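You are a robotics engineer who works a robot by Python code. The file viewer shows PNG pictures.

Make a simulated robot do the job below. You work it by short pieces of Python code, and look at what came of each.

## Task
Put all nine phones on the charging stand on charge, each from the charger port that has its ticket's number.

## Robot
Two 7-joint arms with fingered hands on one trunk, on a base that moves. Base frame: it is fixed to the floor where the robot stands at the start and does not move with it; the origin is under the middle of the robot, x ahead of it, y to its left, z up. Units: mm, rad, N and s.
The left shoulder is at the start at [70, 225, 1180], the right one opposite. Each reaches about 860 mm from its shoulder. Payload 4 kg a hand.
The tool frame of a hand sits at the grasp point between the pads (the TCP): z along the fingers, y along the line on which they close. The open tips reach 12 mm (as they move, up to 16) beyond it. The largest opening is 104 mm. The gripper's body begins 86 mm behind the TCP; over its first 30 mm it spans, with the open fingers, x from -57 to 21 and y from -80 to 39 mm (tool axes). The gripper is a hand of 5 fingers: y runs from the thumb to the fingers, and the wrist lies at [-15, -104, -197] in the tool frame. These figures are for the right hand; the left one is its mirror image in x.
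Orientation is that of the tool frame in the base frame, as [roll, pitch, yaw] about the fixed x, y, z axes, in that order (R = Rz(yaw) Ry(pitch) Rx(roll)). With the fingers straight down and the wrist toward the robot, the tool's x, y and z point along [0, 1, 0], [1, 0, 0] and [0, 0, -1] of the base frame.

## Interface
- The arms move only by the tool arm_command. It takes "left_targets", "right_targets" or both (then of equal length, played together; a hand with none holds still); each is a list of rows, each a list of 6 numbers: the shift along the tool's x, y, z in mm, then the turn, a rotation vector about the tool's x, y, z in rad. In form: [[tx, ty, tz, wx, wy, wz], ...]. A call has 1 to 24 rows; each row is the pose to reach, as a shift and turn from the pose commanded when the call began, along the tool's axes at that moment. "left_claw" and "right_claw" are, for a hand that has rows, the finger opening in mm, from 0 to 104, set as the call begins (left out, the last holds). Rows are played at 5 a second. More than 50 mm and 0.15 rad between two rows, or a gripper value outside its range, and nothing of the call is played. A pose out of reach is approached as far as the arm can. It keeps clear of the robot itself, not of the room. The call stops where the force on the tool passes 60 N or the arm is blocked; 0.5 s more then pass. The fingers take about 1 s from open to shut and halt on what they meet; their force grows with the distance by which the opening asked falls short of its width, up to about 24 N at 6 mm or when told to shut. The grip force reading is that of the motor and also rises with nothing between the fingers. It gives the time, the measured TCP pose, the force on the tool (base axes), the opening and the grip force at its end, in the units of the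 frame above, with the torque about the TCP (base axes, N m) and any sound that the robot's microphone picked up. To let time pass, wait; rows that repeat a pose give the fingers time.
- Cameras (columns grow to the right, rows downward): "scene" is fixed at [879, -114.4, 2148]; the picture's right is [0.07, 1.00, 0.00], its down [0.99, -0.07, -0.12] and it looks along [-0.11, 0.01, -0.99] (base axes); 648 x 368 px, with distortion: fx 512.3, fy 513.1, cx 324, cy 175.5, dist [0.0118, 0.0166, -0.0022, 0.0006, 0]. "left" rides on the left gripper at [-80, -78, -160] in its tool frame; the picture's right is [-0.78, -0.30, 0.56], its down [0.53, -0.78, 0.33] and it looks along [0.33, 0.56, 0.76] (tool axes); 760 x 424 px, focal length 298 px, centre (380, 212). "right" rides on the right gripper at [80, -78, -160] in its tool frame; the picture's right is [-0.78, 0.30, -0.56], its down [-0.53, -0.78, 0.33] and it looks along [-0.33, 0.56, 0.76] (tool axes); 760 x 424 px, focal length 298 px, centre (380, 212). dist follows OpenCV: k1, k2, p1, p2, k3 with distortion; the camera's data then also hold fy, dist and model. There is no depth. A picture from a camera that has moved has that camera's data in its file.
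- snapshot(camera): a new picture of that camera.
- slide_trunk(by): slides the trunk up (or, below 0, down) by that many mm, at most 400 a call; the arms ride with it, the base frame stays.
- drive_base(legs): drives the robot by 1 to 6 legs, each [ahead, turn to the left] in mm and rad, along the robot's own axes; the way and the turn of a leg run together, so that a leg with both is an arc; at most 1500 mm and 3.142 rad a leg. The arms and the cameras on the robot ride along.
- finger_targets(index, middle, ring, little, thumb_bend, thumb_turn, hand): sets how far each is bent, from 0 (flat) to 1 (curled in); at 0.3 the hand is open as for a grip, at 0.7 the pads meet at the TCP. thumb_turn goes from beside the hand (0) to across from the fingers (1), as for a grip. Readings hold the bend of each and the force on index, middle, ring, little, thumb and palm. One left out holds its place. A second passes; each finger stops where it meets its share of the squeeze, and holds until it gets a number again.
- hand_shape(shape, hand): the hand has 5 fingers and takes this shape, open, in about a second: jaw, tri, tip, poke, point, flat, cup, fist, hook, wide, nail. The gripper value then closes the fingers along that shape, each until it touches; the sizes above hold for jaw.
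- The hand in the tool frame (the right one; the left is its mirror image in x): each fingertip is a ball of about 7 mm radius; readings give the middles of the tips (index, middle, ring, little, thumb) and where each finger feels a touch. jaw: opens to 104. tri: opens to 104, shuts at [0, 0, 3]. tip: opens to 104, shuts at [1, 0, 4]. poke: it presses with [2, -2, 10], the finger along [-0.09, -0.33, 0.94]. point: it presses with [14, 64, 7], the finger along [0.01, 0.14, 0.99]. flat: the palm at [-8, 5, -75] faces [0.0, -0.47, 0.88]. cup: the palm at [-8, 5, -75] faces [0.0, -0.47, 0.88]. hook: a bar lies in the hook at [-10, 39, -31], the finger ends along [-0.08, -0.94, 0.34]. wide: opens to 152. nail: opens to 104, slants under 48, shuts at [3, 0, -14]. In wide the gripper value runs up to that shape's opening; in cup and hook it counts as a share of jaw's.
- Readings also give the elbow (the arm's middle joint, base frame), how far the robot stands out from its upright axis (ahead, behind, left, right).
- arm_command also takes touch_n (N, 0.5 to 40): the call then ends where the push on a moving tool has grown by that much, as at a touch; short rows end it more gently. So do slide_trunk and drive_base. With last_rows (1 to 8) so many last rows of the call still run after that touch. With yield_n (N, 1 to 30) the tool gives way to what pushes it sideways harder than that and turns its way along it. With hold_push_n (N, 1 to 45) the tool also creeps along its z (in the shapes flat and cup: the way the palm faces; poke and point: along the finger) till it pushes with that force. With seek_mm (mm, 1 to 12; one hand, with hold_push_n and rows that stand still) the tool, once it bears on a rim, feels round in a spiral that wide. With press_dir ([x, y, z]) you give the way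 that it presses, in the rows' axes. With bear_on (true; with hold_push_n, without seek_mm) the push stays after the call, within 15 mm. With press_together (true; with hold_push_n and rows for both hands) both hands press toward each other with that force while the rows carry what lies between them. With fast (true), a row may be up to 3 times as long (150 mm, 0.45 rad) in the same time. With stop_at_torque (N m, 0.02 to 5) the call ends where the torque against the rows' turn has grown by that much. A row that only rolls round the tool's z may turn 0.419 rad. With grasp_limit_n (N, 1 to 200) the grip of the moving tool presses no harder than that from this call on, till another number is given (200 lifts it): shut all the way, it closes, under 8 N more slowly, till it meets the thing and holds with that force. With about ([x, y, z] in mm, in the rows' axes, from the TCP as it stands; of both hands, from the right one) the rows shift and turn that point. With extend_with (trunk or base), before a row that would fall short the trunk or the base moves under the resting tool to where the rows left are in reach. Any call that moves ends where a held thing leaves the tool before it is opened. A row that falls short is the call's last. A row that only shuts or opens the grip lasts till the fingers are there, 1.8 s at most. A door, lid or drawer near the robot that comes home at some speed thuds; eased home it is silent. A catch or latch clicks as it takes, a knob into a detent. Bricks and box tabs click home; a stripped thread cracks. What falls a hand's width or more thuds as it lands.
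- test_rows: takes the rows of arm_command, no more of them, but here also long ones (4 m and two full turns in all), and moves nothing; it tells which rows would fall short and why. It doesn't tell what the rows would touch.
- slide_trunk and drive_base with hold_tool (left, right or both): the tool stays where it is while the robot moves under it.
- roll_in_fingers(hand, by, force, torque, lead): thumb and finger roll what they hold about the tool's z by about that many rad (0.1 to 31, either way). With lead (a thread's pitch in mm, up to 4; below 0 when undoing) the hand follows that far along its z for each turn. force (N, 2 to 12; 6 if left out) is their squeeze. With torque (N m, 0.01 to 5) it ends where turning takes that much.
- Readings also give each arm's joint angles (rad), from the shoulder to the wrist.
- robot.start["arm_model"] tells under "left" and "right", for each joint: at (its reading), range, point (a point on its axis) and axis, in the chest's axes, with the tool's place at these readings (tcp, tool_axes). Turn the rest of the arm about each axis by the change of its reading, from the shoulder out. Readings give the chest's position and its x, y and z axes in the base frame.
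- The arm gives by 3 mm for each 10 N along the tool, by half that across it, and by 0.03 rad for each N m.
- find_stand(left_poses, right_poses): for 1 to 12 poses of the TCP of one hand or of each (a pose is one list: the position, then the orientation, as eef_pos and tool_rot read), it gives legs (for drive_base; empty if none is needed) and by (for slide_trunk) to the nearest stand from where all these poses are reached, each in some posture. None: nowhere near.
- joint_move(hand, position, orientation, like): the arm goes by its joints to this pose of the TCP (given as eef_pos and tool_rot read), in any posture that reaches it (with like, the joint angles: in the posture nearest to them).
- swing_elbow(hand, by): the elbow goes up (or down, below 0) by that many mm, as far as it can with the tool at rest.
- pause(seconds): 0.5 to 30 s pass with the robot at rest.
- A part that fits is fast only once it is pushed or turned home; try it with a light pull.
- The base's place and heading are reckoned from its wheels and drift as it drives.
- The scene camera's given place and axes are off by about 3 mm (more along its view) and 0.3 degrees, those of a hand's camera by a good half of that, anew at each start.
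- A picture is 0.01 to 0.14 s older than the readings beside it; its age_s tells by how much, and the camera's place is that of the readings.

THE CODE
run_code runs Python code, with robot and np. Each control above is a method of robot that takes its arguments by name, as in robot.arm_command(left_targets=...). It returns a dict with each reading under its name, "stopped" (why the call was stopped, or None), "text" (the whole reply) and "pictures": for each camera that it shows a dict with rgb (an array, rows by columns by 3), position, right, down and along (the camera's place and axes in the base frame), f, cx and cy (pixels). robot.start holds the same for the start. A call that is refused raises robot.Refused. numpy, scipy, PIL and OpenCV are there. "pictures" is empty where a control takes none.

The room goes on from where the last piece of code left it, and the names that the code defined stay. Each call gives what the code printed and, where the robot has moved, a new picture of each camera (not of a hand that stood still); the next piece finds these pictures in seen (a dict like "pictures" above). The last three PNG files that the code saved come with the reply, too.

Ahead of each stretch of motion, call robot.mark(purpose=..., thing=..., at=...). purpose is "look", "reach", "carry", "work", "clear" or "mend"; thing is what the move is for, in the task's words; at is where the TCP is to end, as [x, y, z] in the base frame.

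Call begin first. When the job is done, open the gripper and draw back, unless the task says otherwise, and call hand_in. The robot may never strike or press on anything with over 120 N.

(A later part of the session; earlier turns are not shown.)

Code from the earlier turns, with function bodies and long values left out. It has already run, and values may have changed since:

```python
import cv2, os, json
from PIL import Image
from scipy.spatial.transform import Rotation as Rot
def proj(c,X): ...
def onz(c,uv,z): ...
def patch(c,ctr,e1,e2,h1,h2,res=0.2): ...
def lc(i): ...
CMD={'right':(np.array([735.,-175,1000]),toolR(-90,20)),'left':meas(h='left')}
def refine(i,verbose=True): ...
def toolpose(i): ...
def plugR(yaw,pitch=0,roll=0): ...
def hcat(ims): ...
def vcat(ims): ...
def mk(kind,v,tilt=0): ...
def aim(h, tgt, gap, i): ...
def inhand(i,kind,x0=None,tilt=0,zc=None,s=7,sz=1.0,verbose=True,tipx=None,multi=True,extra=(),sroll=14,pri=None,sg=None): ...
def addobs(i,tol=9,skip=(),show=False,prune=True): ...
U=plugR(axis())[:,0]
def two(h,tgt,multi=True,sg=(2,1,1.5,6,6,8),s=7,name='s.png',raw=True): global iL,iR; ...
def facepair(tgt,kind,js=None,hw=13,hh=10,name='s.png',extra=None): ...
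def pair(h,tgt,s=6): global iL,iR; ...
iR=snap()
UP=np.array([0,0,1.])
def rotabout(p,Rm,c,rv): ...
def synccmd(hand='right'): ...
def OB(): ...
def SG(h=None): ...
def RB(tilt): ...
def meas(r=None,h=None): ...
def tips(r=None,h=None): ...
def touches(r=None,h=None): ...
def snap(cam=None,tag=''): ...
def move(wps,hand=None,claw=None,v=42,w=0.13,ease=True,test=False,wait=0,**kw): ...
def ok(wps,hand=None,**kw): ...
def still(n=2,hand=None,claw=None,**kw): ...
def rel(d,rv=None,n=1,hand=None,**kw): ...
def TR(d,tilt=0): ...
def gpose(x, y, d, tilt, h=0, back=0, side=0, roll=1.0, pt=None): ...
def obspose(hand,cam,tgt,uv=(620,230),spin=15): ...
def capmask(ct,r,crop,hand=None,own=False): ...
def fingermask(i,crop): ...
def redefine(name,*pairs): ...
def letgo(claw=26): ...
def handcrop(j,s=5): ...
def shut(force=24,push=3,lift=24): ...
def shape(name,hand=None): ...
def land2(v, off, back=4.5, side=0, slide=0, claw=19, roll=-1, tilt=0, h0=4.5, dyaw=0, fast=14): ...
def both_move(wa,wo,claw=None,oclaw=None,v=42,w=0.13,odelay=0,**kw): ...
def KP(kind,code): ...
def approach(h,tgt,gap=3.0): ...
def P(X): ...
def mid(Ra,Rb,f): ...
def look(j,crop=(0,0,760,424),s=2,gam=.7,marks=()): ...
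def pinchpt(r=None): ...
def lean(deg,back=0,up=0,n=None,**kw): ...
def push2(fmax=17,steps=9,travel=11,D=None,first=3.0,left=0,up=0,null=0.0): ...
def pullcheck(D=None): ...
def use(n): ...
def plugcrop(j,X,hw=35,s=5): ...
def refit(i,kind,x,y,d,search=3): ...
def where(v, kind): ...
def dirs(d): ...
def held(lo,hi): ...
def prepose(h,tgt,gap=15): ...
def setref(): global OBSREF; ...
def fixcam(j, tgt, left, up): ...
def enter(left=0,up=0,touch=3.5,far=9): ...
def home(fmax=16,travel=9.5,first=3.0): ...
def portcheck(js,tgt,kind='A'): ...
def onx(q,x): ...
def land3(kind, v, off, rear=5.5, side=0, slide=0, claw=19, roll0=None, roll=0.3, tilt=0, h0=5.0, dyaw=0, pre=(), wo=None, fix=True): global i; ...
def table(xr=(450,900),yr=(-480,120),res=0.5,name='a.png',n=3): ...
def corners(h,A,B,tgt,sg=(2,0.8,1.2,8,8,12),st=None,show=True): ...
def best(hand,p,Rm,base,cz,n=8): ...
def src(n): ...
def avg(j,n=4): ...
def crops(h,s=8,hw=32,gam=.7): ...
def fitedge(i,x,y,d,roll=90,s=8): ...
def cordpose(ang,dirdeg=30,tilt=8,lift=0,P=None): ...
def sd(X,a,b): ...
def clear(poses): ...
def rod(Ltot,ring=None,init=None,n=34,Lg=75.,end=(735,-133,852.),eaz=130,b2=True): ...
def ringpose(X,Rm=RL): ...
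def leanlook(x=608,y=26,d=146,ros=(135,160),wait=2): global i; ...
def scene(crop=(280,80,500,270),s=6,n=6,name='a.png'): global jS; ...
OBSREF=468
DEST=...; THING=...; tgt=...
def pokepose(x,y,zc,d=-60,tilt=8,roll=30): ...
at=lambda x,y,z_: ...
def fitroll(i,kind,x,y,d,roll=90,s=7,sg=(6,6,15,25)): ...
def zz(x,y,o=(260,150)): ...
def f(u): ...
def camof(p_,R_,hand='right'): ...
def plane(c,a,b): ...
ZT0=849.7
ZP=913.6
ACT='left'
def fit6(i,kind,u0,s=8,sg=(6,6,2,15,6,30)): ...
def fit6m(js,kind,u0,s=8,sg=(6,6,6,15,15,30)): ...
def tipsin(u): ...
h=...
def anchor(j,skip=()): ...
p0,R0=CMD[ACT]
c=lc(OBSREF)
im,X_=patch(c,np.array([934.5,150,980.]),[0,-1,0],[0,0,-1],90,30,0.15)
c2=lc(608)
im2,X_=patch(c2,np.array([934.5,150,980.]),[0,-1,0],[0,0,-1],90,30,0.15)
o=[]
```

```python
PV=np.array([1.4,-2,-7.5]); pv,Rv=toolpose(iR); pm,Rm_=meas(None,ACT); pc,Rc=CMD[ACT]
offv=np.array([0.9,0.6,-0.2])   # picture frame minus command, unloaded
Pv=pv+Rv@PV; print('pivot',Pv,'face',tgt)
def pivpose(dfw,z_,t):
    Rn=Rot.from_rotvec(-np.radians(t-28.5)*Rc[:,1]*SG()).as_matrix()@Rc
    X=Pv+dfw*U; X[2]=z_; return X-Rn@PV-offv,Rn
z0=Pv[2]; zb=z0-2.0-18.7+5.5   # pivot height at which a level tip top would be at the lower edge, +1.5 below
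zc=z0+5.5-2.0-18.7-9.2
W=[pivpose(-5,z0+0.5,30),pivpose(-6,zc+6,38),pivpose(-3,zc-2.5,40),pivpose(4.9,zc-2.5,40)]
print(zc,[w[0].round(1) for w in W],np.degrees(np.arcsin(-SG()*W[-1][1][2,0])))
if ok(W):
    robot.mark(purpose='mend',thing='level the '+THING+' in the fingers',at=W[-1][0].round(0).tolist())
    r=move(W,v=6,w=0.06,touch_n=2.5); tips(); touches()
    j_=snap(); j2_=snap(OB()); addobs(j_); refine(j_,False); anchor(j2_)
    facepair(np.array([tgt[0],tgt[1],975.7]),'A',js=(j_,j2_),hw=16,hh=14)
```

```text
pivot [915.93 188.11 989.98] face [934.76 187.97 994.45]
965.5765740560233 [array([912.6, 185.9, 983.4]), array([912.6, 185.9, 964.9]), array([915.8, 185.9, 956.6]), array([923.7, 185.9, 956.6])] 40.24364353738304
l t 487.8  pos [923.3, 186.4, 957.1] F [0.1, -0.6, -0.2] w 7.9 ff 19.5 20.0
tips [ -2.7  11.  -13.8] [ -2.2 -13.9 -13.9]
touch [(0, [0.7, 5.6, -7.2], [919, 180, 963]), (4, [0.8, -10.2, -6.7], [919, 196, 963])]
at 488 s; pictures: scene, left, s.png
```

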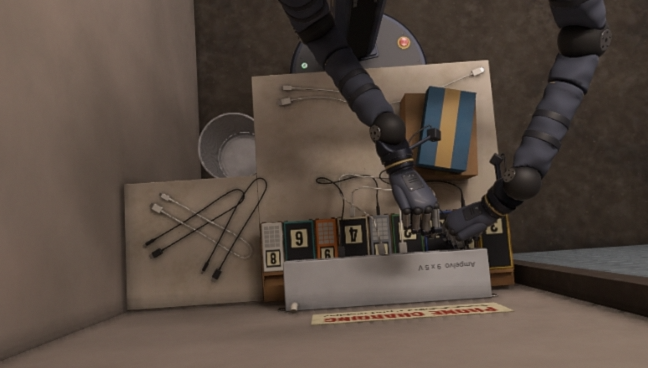

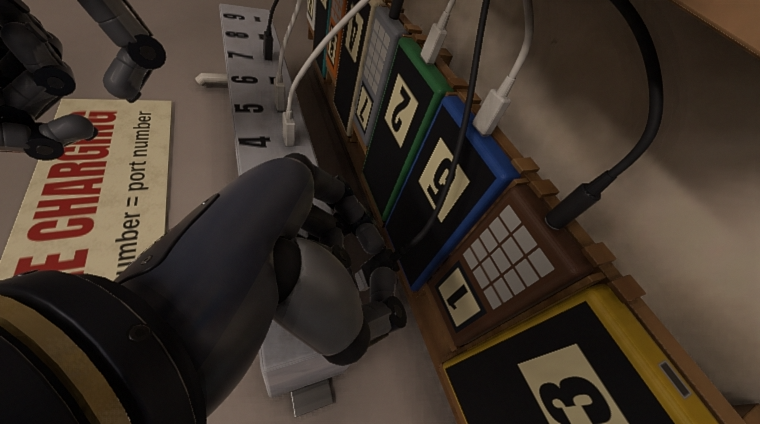

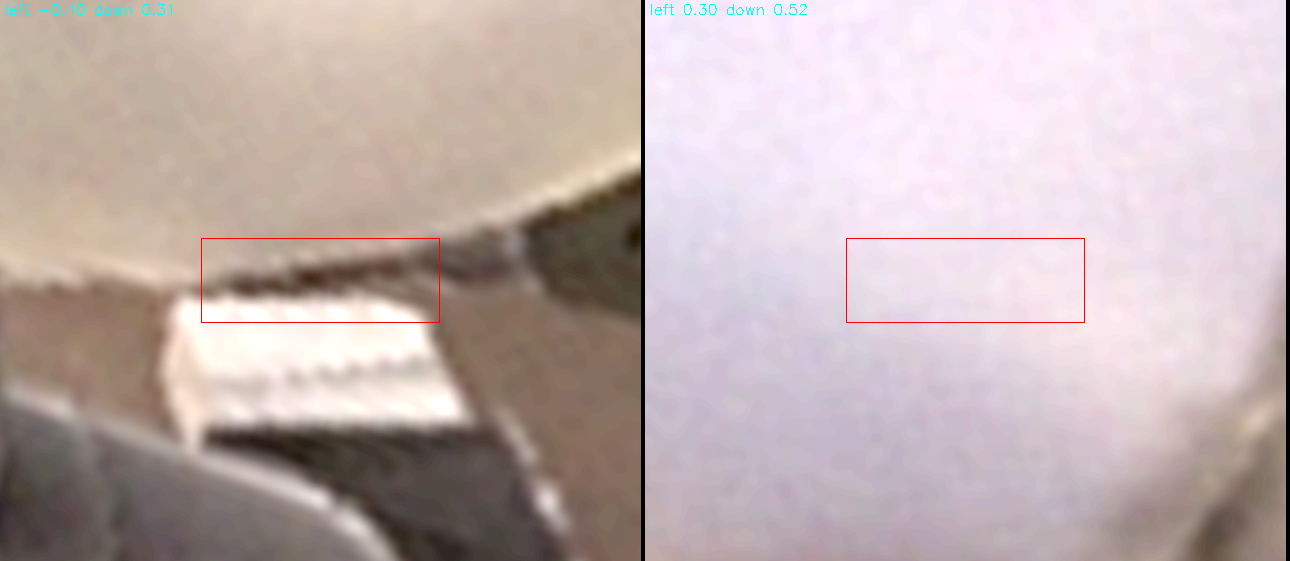

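```python
p0,R0=CMD[ACT]
r=move([(p0+0.8*U+1.5*UP,R0),(p0+0.5*U+6*UP,R0),(p0+0.0*U+12*UP,R0)],v=2.5,ease=False); tips(); touches()
j_=snap(); addobs(j_); refine(j_,False)
hn=inhand(j_,'A',tilt=40,x0=[2,-1.8,-4,0,0,-3.5],pri=np.array([2,-1.8,-3.5,0,0,-3.5]),sg=[3,.8,1.5,4,8,5]); Image.fromarray(hcat([hn['im'],handcrop(j_,6)])).save('t.png')
```

```text
l t 489.2  pos [923.2, 187.2, 968.1] F [-0.6, -0.8, -0.9] w 7.4 ff 18.5 17.6 [18.5, 0.1, 0.0, 0.9, 17.6, 0.0]
tips [ -2.8  10.5 -11.7] [ -3.2 -13.9 -14.5]
touch [(0, [-3.1, 5.9, -6.5], [917, 181, 971]), (3, [48.7, 9.4, -40.9], [934, 175, 1030]), (4, [-4.1, -8.4, -6.7], [916, 195, 971])]
inhand 660 [ 1.73 -1.89 -3.09 -0.6  -2.96  0.84] prior [ 2.  -1.8 -3.5] tip [16.52 -1.67 10.68] cost 31
at 489 s; pictures: scene, left, t.png
```

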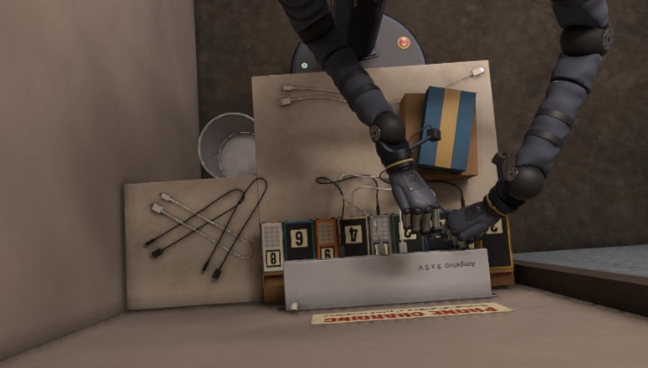

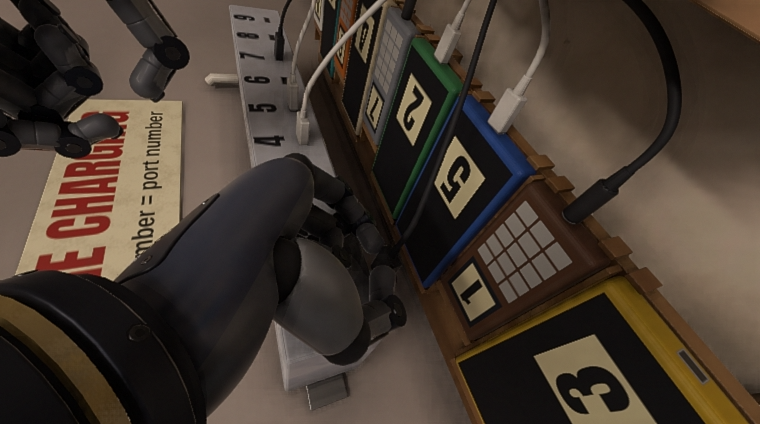

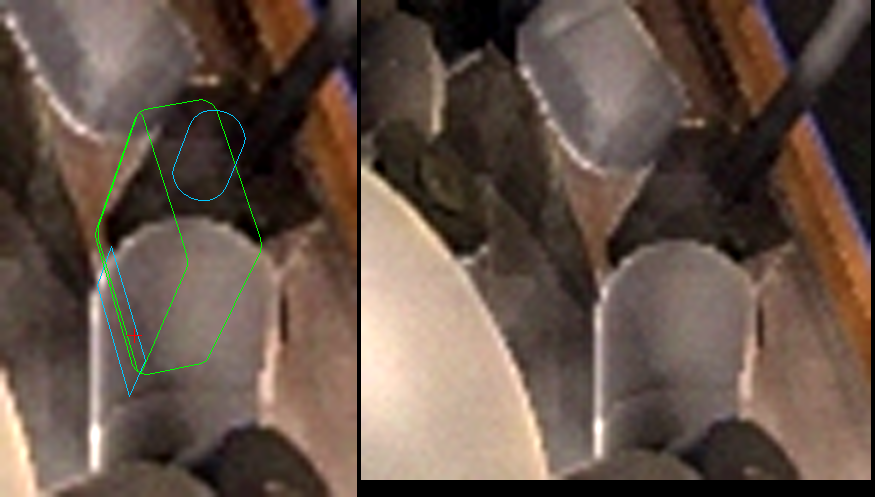

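```python
p0,R0=CMD[ACT]; h=mk('A',np.array([-2,-1.9,-3.5,0,0,-3.]),39)
pp,Rp_=prepose(h,tgt,9); pp=pp-offv; print(pp,p0)
W=[(p0-5*U-1*UP,R0),(p0-14*U+2*UP,R0),(pp-2*U-6*UP,Rp_),(pp,Rp_)]
robot.mark(purpose='carry',thing=THING,at=pp.round(0).tolist())
r=move(W,v=7,w=0.06); tips(); touches(); h=two(h,tgt)
```

```text
[908.41 185.65 993.14] [923.75 185.86 968.56]
l t 490.9  pos [909.8, 186.1, 992.8] F [0.0, -0.5, -0.7] w 7.2 ff 19.1 18.6
tips [ -2.7  11.7 -12.6] [ -3.  -14.1 -14.8]
touch [(0, [-4.5, 7.6, -6.1], [902, 178, 995]), (4, [-5.4, -9.1, -7.7], [901, 195, 996])]
fit2 [-0.86 -1.17 -0.81  3.29  7.24 -8.52] tip [16.29 -2.32  9.8 ] cost 226
tip vs socket (in,left,up) [-5.8  0.6  1.6] roll,pitch-up,yaw [-7.2  7.3  3.1]
['p6', 't7', 't2', 't5', 't1', 's3'] 2
at 491 s; pictures: scene, left, s.png
```

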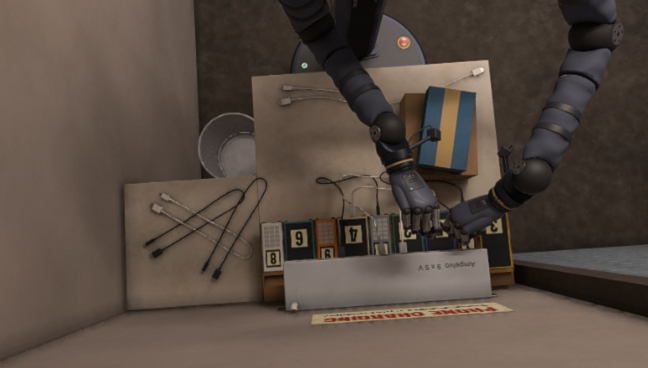

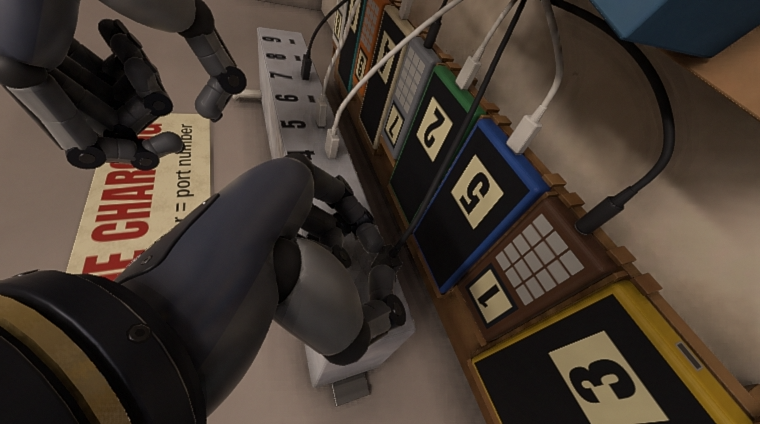

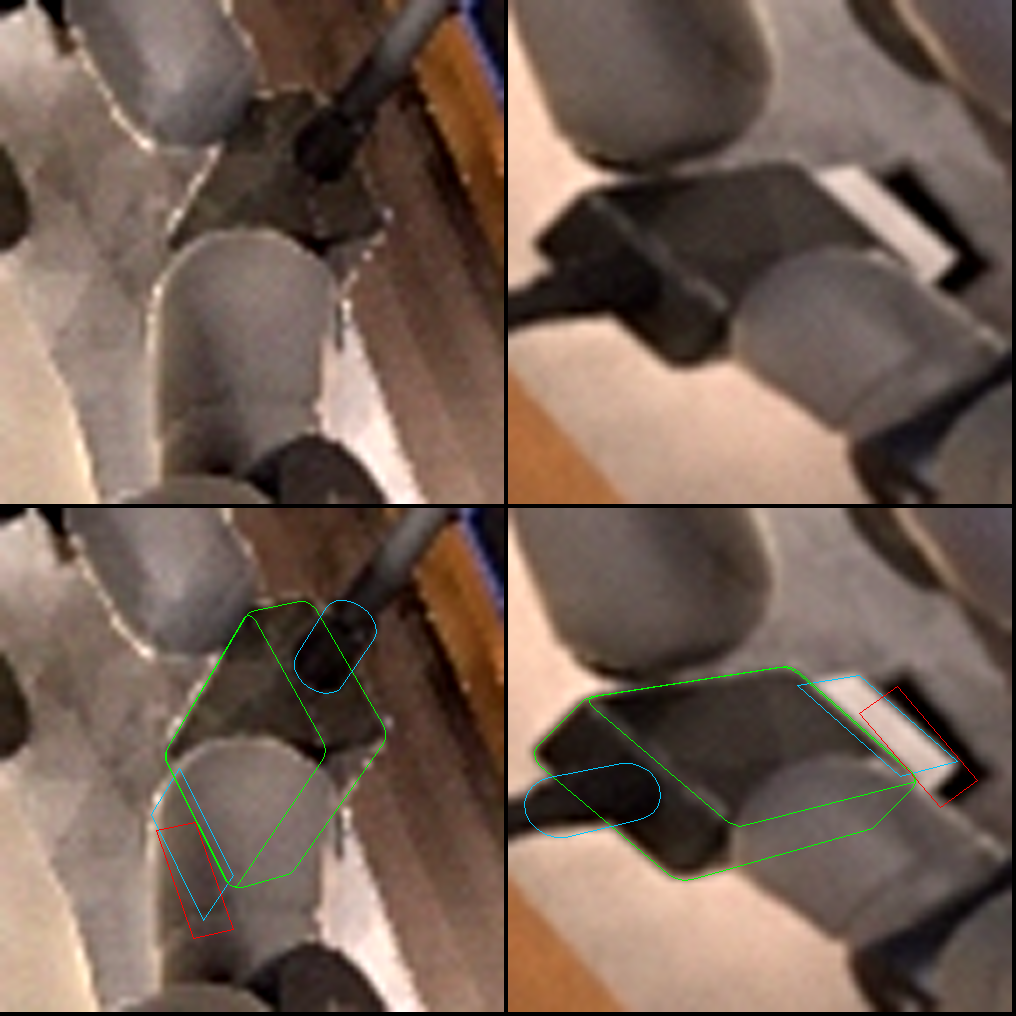

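```python
h=corners(h,{'FR':(170,243),'RR':(252,102,1.5),'RRb':(312,90,1.5),'RLb':(390,217,1.2)},
 {'RL':(595,194),'RR':(729,305),'FL':(798,164),'TL':(860,167),'TR':(958,253),'RLb':(535,243,1.5),'RRb':(688,367,1.5)},tgt)
facepair(tgt,'A')
```

```text
corners [-1.14 -0.83 -0.11  2.57  6.18 -9.5 ] tool shift [0.76 0.46 0.61] tip [15.82 -1.73 10.83] res 2.1
tip vs socket (in,left,up) [-4.7  0.5  1.1] roll,pitch-up,yaw [-8.2  6.2  2.4]
at 491 s; pictures: o.png, s.png
```

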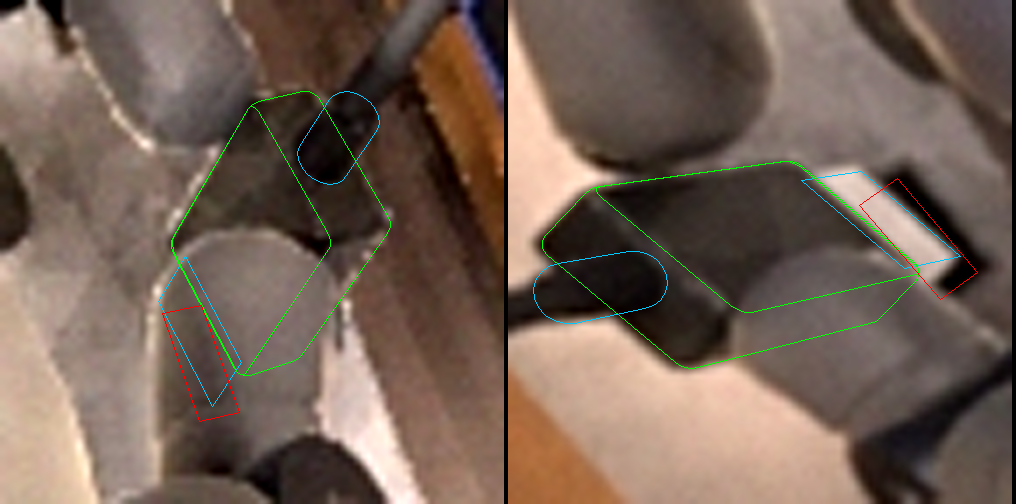

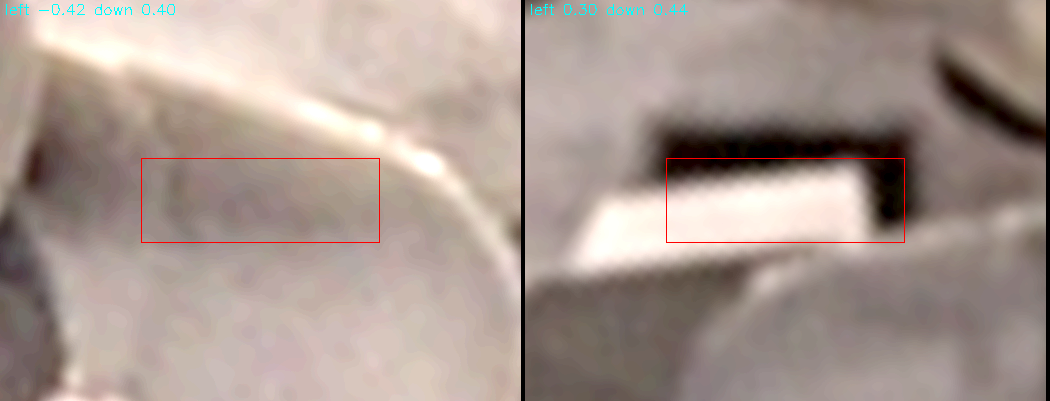

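```python
hq=dict(h); hq['R']=RB(39)@plugR(h['v'][3]*.8,h['v'][4]-3,-8.0)
robot.mark(purpose='work',thing=THING+' into port 1',at=[922,187,991])
p_,R_=aim(hq,tgt+[0,-0.3,1.0],2.0,iR); print(p_-CMD[ACT][0])
r=move([(p_-1.5*U,R_),(p_,R_)],v=5,w=0.06,touch_n=2.5); tips(); touches(); pair(h,tgt)
```

```text
[ 2.64 -0.09  0.88]
l t 492.1  pos [912.0, 186.0, 993.6] F [0.7, -0.1, 0.1] w 7.2 ff 19.0 18.4
tips [ -2.7  11.7 -12.6] [ -3.  -14.1 -14.8]
touch [(0, [-4.3, 7.6, -5.8], [905, 178, 995]), (4, [-5.2, -8.8, -8.1], [903, 194, 998])]
tool [911.76 185.4  994.16] cmd [911.05 185.57 994.02]
tip vs socket (in,left,up) [-3.8 -1.6  0.3] roll,pitch-up,yaw [-1.3  3.   0.4]
at 492 s; pictures: scene, left, s.png
```

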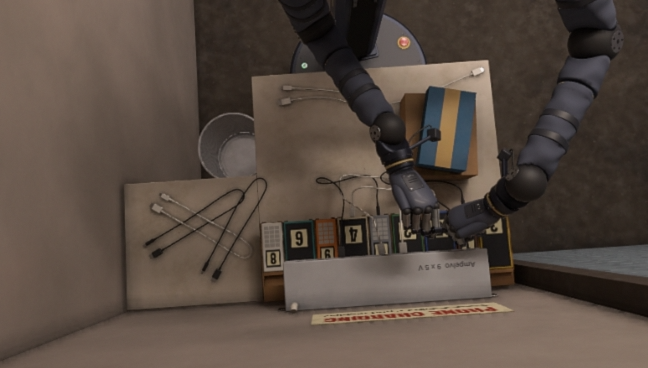

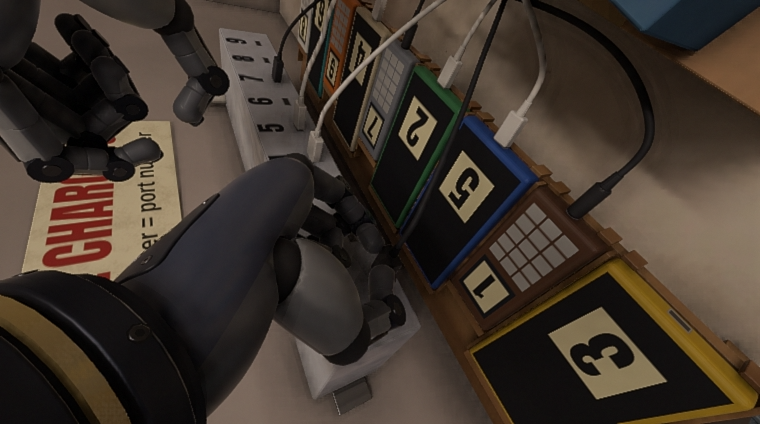

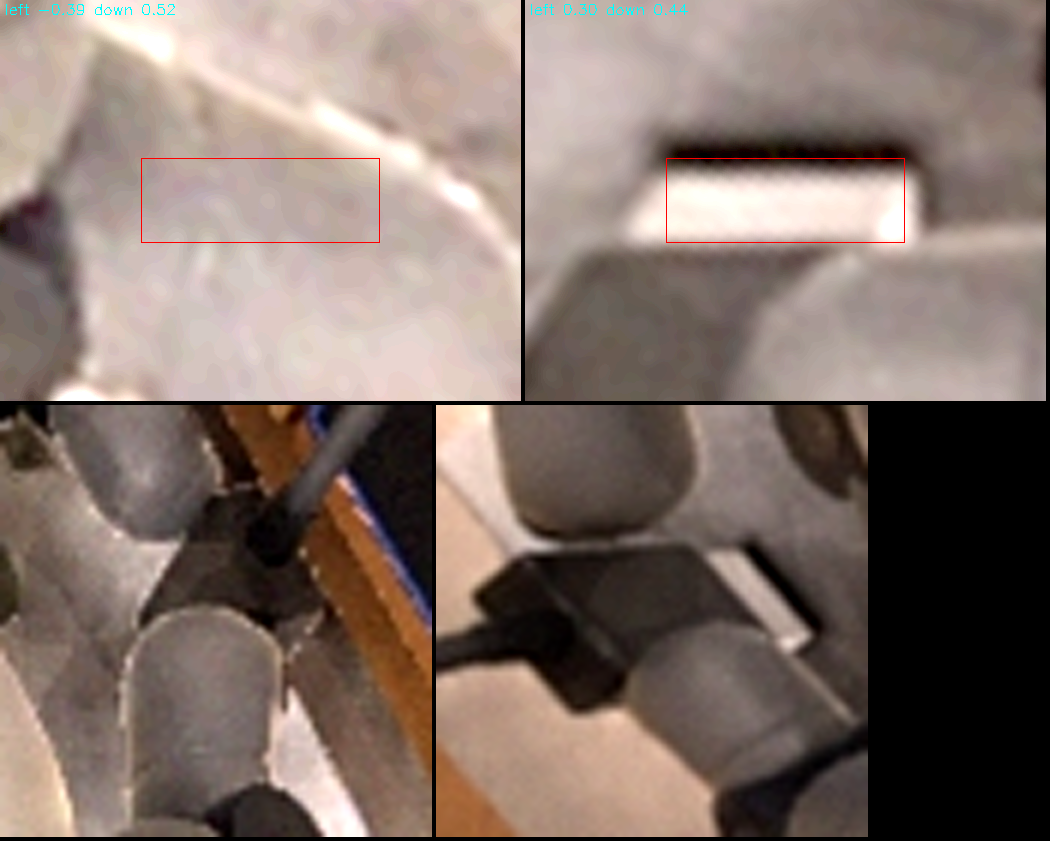

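```python
r=enter(1.35,-0.2,touch=3.0,far=9.5); touches(); pair(h,tgt)
```

```text
l t 493.8 stopped in row 5 (left hand): the held thing left the tool; the commanded pose is now the measured one pos [915.7, 186.0, 993.2] F [-0.1, 0.0, -0.5] w 0.0 ff 0.1 0.0
tips [ -4.7   4.3 -13. ] [ -2.1  -7.  -14.9]
in 3.7
touch None
tool [916.9  186.51 992.49] cmd [915.7 186.  993.2]
tip vs socket (in,left,up) [ 1.4 -0.5 -1.4] roll,pitch-up,yaw [-1.4  3.   0.4]
at 494 s; pictures: scene, left, s.png
```

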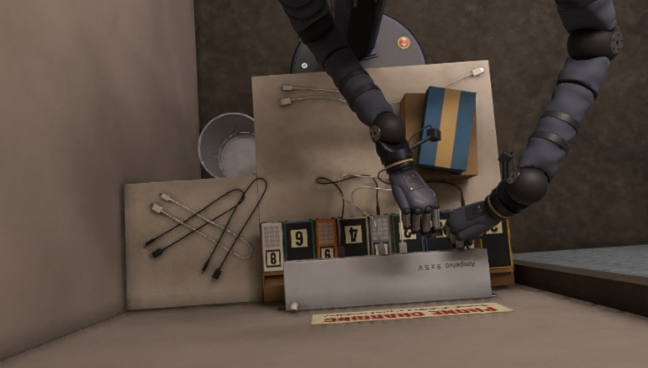

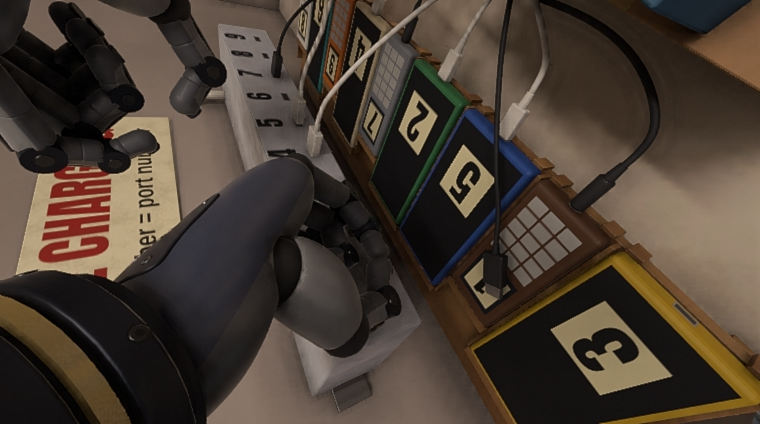

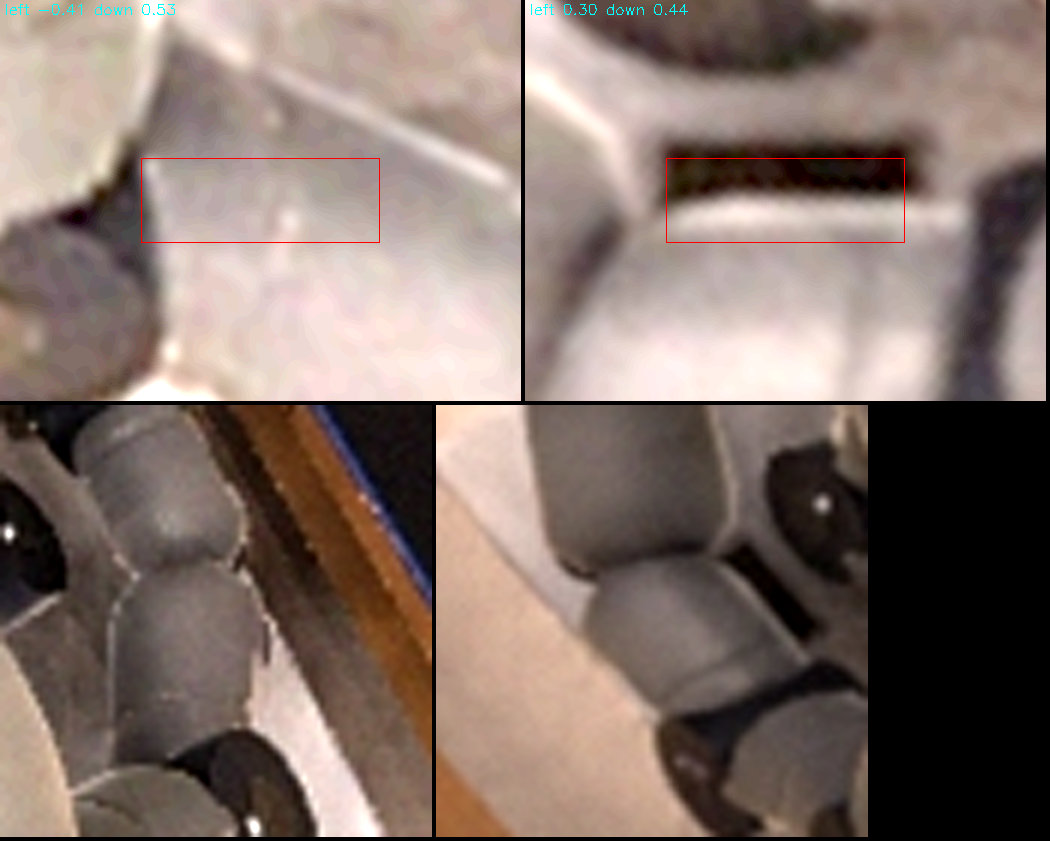

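```python
ZT=ZP
j_=snap(); avg(j_,3); addobs(j_); refine(j_); j2_=snap(OB()); avg(j2_,3); anchor(j2_)
X=onz(lc(j_),(495,272),919); print(X, proj(lc(j2_),X))
u16,im=fit6m([j_],'A',[*X,35,3,0],sg=(6,6,1,15,10,30))
u_=np.clip(proj(lc(j2_),X).round().astype(int),[40,40],[720,384])
Image.fromarray(hcat([im,look(j_,(455,225,535,315),7,gam=.55),look(j2_,(u_[0]-40,u_[1]-40,u_[0]+40,u_[1]+40),6,gam=.55)])).save('s.png')
```

```text
diff 5.34
pic 667 ['p6', 't9', 't7', 't2', 't5', 't3'] shift [ 0.7  0.2 -1.1] rot [ 0.2 -0.9 -5.2] rms 0.25
diff 11.87
[910.93 217.35 919.  ] [ -9.34 262.65]
fit [911.5 215.1 916.8  39.2   0.2  -3.3] 3812
at 494 s; pictures: s.png
```

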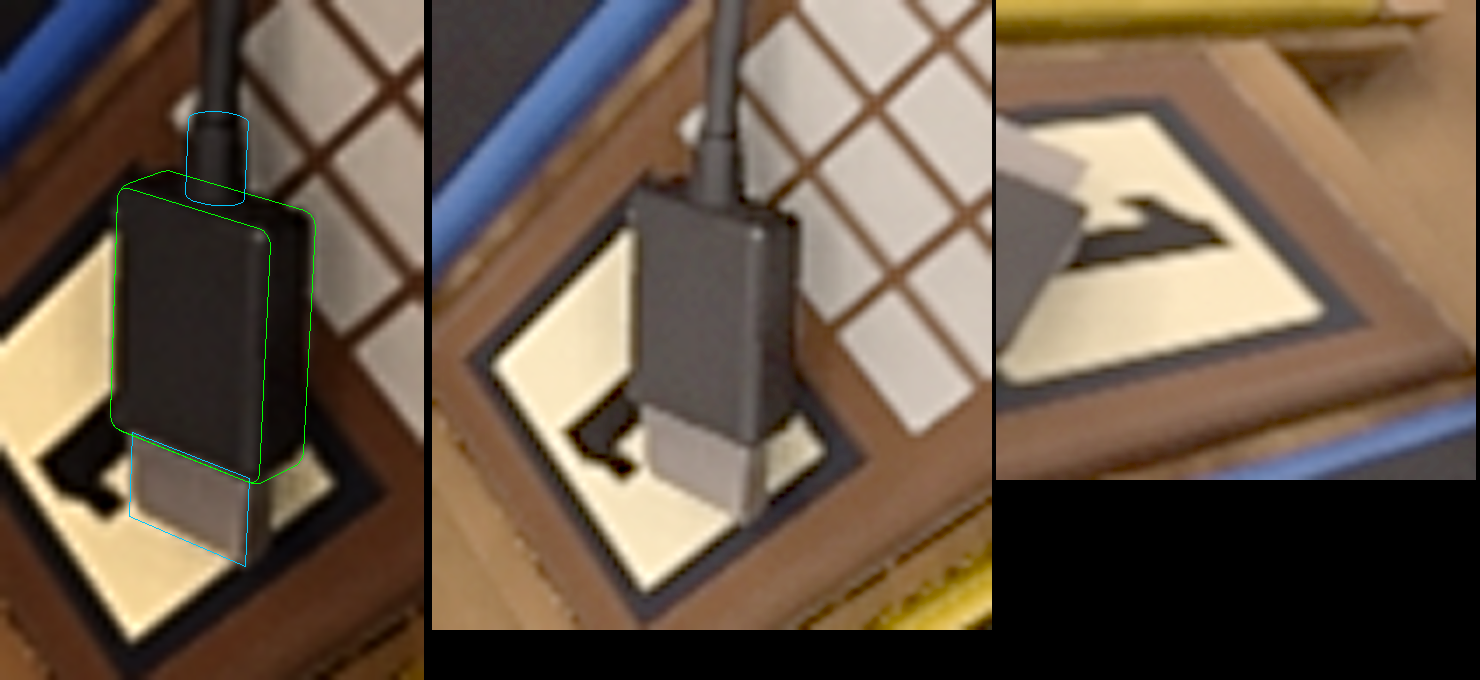

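```python
CMD[ACT]=(synccmd(ACT),meas(None,ACT)[1]); p0,R0=CMD[ACT]
v,off,im=refit(j_,'A',911,215,39,search=1.5); off=np.array([1.2,1.0,0])
pg,Rg=gpose(*v,30,back=2.1)
pre=[(p0-14*U+[0,3,-6],mid(R0,Rg,.1)),(np.array([895,203,958.]),mid(R0,Rg,.7))]
print(pg,(pg+Rg@[-80,-78,-160]).round(), [(pg+Rg@np.array(q)).round() for q in ([48.7,9.4,-40.9],[35.8,15,-33.3])])
robot.mark(purpose='mend',thing='fallen '+THING,at=pg.round(0).tolist())
pg-=off
W=pre+[(pg+[-3,-2,14],Rg)]
if ok(W+[(pg,Rg)]):
    r=move(W,claw=22,v=20,w=0.11,grasp_limit_n=24); touches()
    i=snap(); avg(i,3); addobs(i); refine(i); v,off,im=refit(i,'A',*v,search=1.5); e=where(v,'A'); Image.fromarray(im).save('s.png')
```

```text
cmd-meas [-0.8  0.7 -0.1] my cmd-meas [0. 0. 0.]
plug [910.74 215.08  39.52] off [ 1.99 -0.22 -0.64]
[914.54 217.09 909.87] [ 749.  184. 1007.] [array([937., 224., 970.]), array([935., 215., 957.])]
l t 496.1  pos [907.1, 212.2, 925.1] F [-10.6, -1.5, 2.5] w 21.9 ff 0.0 0.0 [0.0, 0.1, 1.1, 8.5, 0.0, 0.0]
touch [(2, [35.6, 28.6, -34.6], [934, 200, 974]), (3, [49.6, 19.9, -41.9], [935, 212, 987])]
diff 2.1
pic 673 ['p3', 't5'] shift [0.9 2.  0.2] rot [ 0.1 -0.   0.7] rms 0.15
plug [912.63 216.02  38.48] off [-1.7  -1.52  2.38]
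pads from rear, side, height [-2.4 -0.5 23.8]
at 496 s; pictures: scene, left, s.png
```

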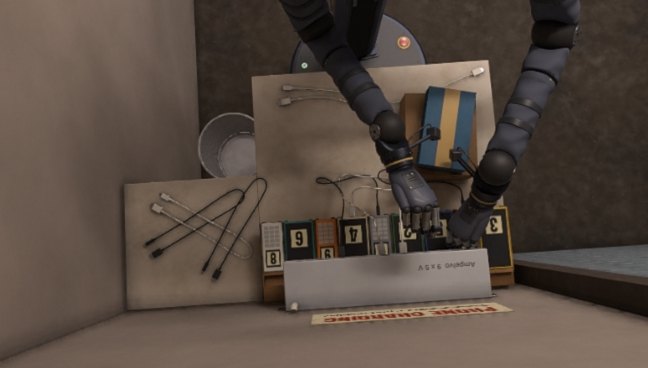

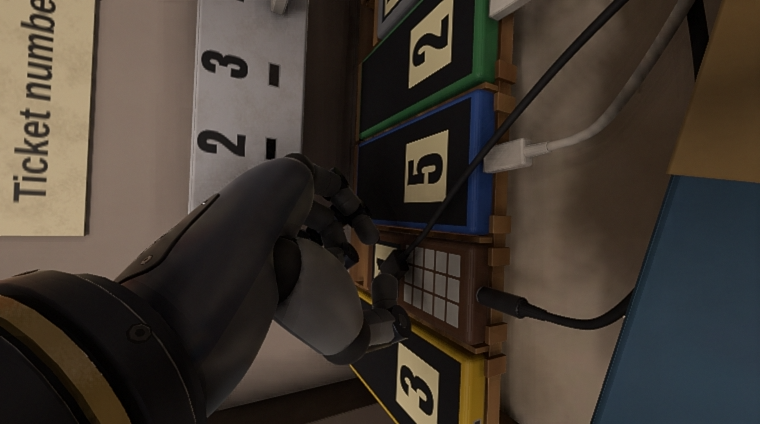

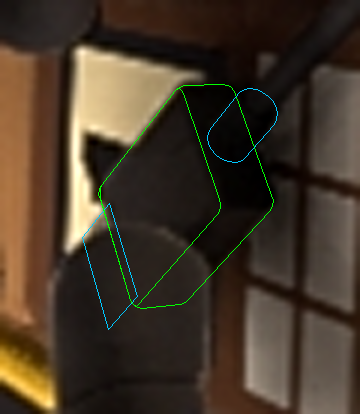

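```python
vP=np.array([911.5,215.5,39.0]); dv,lv=dirs(vP[2]); off=np.array([1.0,1.0,0.5]); p0,R0=CMD[ACT]
pg,Rg=gpose(*vP,29,back=11.9+11-8*np.sin(np.radians(29)),roll=0.3); pg-=off
print(pg,p0,[(pg+off+Rg@np.array(q)).round() for q in ([49.6,19.9,-41.9],[35.6,28.6,-34.6],[-80,-78,-160])])
r=move([(pg+[0,0,13],Rg)],v=8,claw=14); touches()
r=move([(pg+[0,0,4],Rg),(pg+[0,0,-4],Rg)],v=4,ease=False,touch_n=2.0); tips(); touches()
i=snap(); avg(i,3); addobs(i); refine(i,False); v,off,im=refit(i,'A',*vP,search=1.5); e=where(v,'A'); Image.fromarray(hcat([im,handcrop(i,6)])).save('s.png')
```

```text
[901.09 205.83 909.25] [910.34 214.09 923.87] [array([932., 206., 971.]), array([931., 194., 957.]), array([ 738.,  175., 1010.])]
l t 497.2  pos [901.5, 205.8, 921.9] F [-0.3, 1.0, 0.1] w 13.0 ff 0.0 0.0
touch None
l t 498.7 stopped in row 5 touch pos [901.1, 205.7, 911.1] F [1.0, -0.1, 1.9] w 14.1 ff 1.5 0.0
tips [ -2.5  13.4 -13.9] [ -3.2 -15.2 -15. ]
touch [(0, [-7.1, 9.7, -7.0], [900, 192, 914])]
diff 3.43
plug [913.53 216.04  37.24] off [2.93 1.45 0.66]
pads from rear, side, height [-10.6   0.5   9.4]
at 499 s; pictures: scene, left, s.png
```

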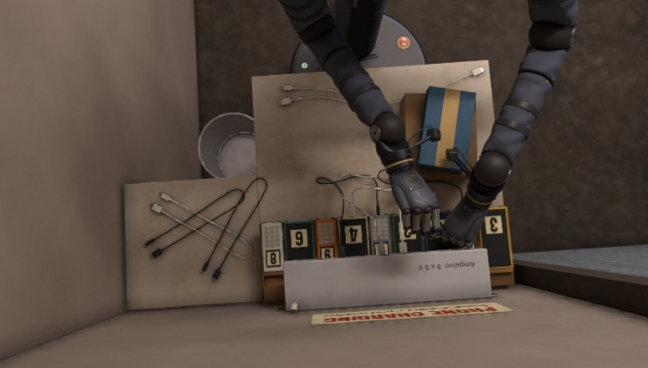

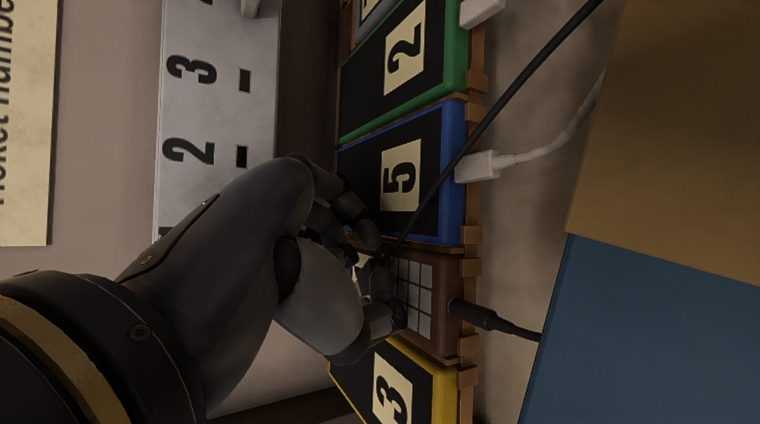

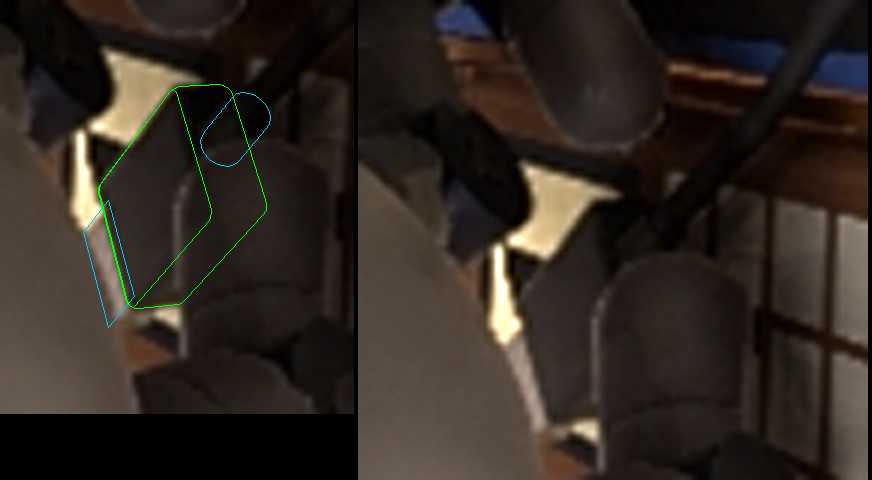

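```python
CMD[ACT]=(synccmd(ACT),meas(None,ACT)[1]); p0,R0=CMD[ACT]; pm=meas()[0]
cpl=np.array([910.6,214.6,917.4]); pb=np.r_[pm[:2],pm[2]+0.6]
r=move([(pb,R0)],claw=3.5,v=2,ease=False,grasp_limit_n=5); r=still(2); tips(); touches()
pa,Ra=rotabout(pb,R0,cpl,np.radians(6)*UP); pa=pa+[-15.5,11,0]
r=move([(pa,Ra)],v=5,w=0.05); tips(); touches()
i=snap(); avg(i,3); addobs(i); refine(i,False); u17,im=fit6m([i],'A',[897,227,917.6,45,0,0],sg=(6,6,.5,15,10,30)); tipsin(u17); Image.fromarray(hcat([im,handcrop(i,6)])).save('s.png')
```

```text
cmd-meas [-0.  -0.   0.2] my cmd-meas [-0.   0.1  0. ]
l t 500.0  pos [900.8, 205.9, 911.6] F [0.1, 0.5, -0.5] w 3.9 ff 0.0 0.0
l t 500.7  pos [903.1, 206.0, 911.8] F [-0.1, 0.2, 1.0] w 3.5 ff 0.0 0.0
tips [ -4.3   8.3 -13.6] [ -2.4  -9.6 -15.4]
touch None
l t 502.2  pos [887.4, 215.6, 911.3] F [-0.2, -0.3, 0.2] w 4.1 ff 0.0 0.4
tips [ -4.9   9.6 -13.3] [ -3.3  -8.5 -15.3]
touch [(4, [-7.5, -4.8, -7.2], [877, 212, 914])]
diff 3.46
fit [896.7 223.7 917.8  43.6  -0.5   2.8] 1739
tips in plug frame [array([-21.4,  -8.6,   3.8]), array([-21.4,   9.6,   5.2])] lowest 913.5
at 502 s; pictures: scene, left, s.png
```

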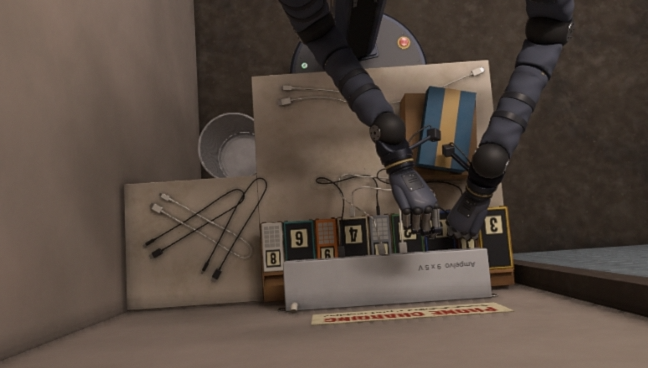

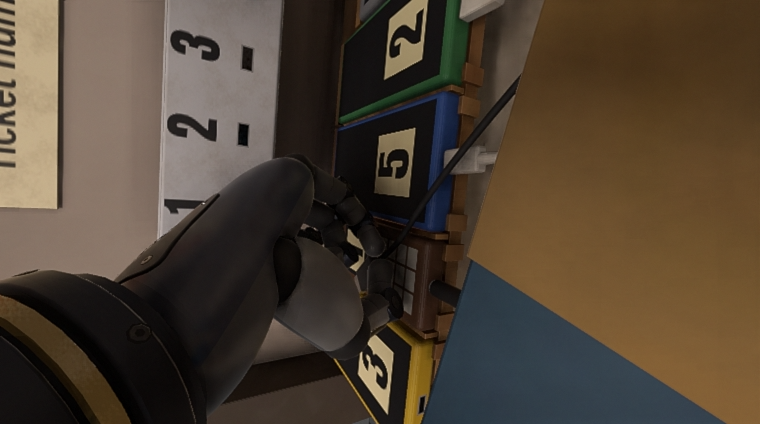

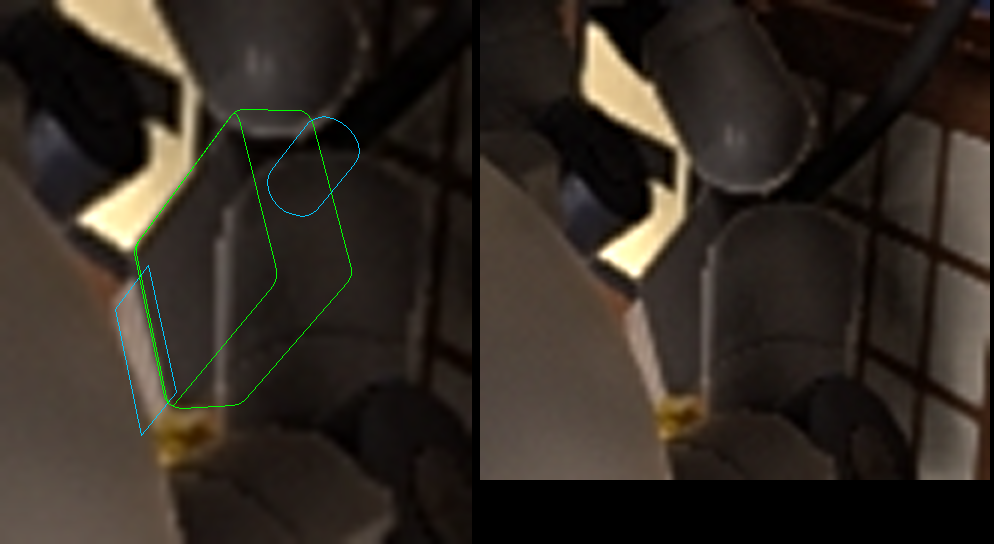

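```python
p0,R0=CMD[ACT]; dv,lv=dirs(u17[3])
r=move([(p0+[0,0,1.2]-0.5*dv,R0)],claw=22,v=2,ease=False,grasp_limit_n=24)
r=move([(p0+[0,0,1.6]+8*dv,R0),(p0+[0,0,1.4]+15.5*dv,R0),(p0+[0,0,-4]+15.5*dv,R0)],v=5,ease=False,touch_n=2.0); tips(); touches()
i=snap(); avg(i,3); addobs(i); refine(i,False); u18,im=fit6m([i],'A',u17,sg=(6,6,.5,15,10,30)); tipsin(u18); Image.fromarray(hcat([im,handcrop(i,6)])).save('s.png')
print('hand dir',round(np.degrees(np.arctan2(*(-SG()*toolpose(i)[1][[1,0],0]))),1))
```

```text
l t 502.8  pos [886.8, 215.8, 913.0] F [-0.7, 0.3, 0.1] w 21.4 ff 0.1 0.0
l t 504.5 stopped in row 5 touch pos [897.8, 226.7, 911.1] F [1.1, -0.2, 0.9] w 21.7 ff 0.0 0.5
tips [ -1.6  18.7 -13.8] [ -1.6 -18.8 -14.8]
touch [(4, [-8.6, -13.6, -7.9], [880, 228, 914])]
diff 7.83
fit [897.3 224.9 917.6  40.2  -2.5   0.4] 836
tips in plug frame [array([ -3.3, -17.8,   5.1]), array([-6.8, 19.5,  5.2])] lowest 913.2
hand dir 45.0
at 505 s; pictures: scene, left, s.png
```

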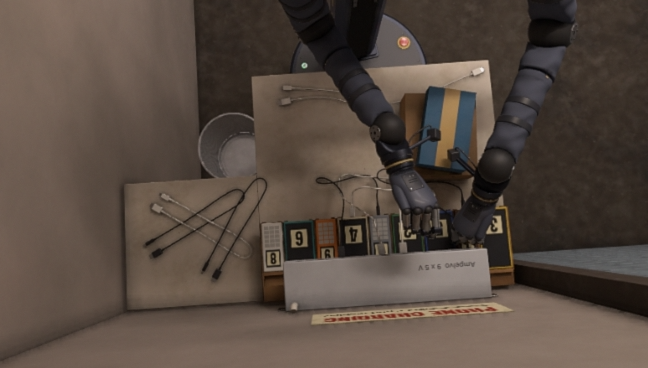

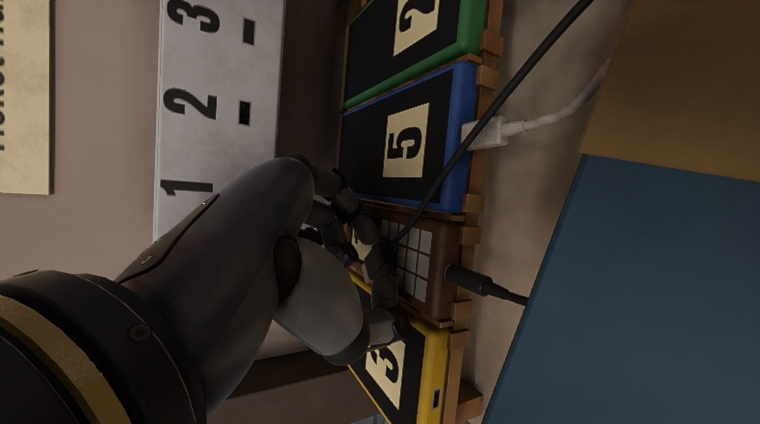

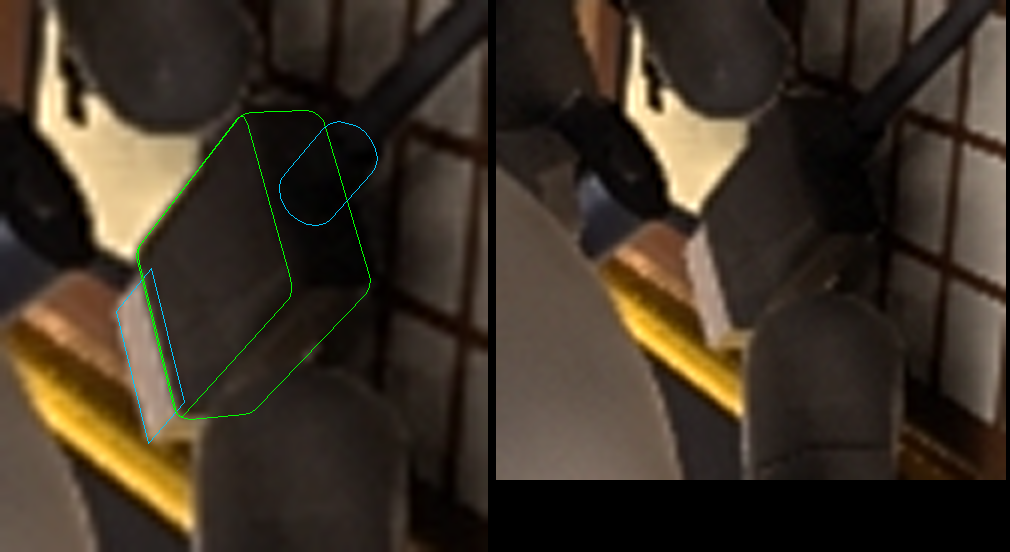

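```python
def shut2(force=9,push=3,lift=(0,0,24)):
    dn=(CMD[ACT][1].T@[0,0,-1.]).round(4).tolist()
    r=still(2,hold_push_n=push,press_dir=dn)
    r=still(2,hold_push_n=push,press_dir=dn,claw=0,grasp_limit_n=5); tips(); touches(); ia=snap()
    r=still(2,hold_push_n=push,press_dir=dn,claw=0,grasp_limit_n=force); tips(); touches(); ib=snap()
    robot.mark(purpose='carry',thing=THING,at=DEST)
    p0,R0=CMD[ACT]; r=move([(p0+[0,0,4],R0),(p0+lift,R0)],v=8,ease=False); tips(); touches(); ic=snap()
    Image.fromarray(hcat([handcrop(j) for j in (ia,ib,ic)])).save('s.png'); return ic
CMD[ACT]=(synccmd(ACT),meas(None,ACT)[1]); ZT=ZT0
ic=shut2(9,3,(-8,-5,24)); avg(ic,3)
h=inhand(ic,'A',tilt=29,x0=[0.5,-.5,-7.5,0,0,0],pri=np.array([0.5,-.5,-7.5,0,0,0.]),sg=[3,.8,1.5,6,6,8]); Image.fromarray(h['im']).save('t.png')
```

```text
cmd-meas [ 0.1 -0.3 -0.5] my cmd-meas [ 0.  -0.3  0. ]
l t 505.1  pos [898.2, 226.4, 911.1] F [1.1, -0.4, 1.5] w 22.8 ff 0.9 1.1
l t 506.0  pos [898.3, 225.7, 910.9] F [0.9, -0.6, 3.0] w 15.2 ff 3.7 0.9
tips [ -2.7  14.3 -14.1] [ -1.8 -16.1 -14.9]
touch [(0, [-5.9, 8.8, -8.9], [898, 213, 916]), (4, [-5.4, -9.4, -11.8], [884, 225, 918])]
l t 507.0  pos [897.9, 225.8, 910.8] F [0.5, 0.0, 2.9] w 12.8 ff 10.0 8.4
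tips [ -3.2  13.4 -14.2] [ -3.1 -13.6 -15.7]
touch [(0, [-1.2, 7.4, -9.9], [899, 217, 919]), (4, [-1.4, -8.7, -11.5], [887, 227, 920])]
l t 508.2  pos [890.0, 221.6, 933.4] F [-0.2, -0.3, -0.2] w 12.0 ff 3.8 3.9
tips [ -3.8  13.1 -13.5] [ -2.6 -13.9 -14.6]
touch [(0, [-2.9, 8.8, -12.4], [890, 209, 943]), (4, [-3.6, -7.8, -13.9], [877, 220, 944])]
diff 2.48
inhand 687 [ 0.03 -1.19 -6.83 -1.39 -0.48 -0.05] prior [ 0.5 -0.5 -7.5] tip [17.61 -0.7   3.11] cost 248
at 508 s; pictures: scene, left, s.png, t.png
```

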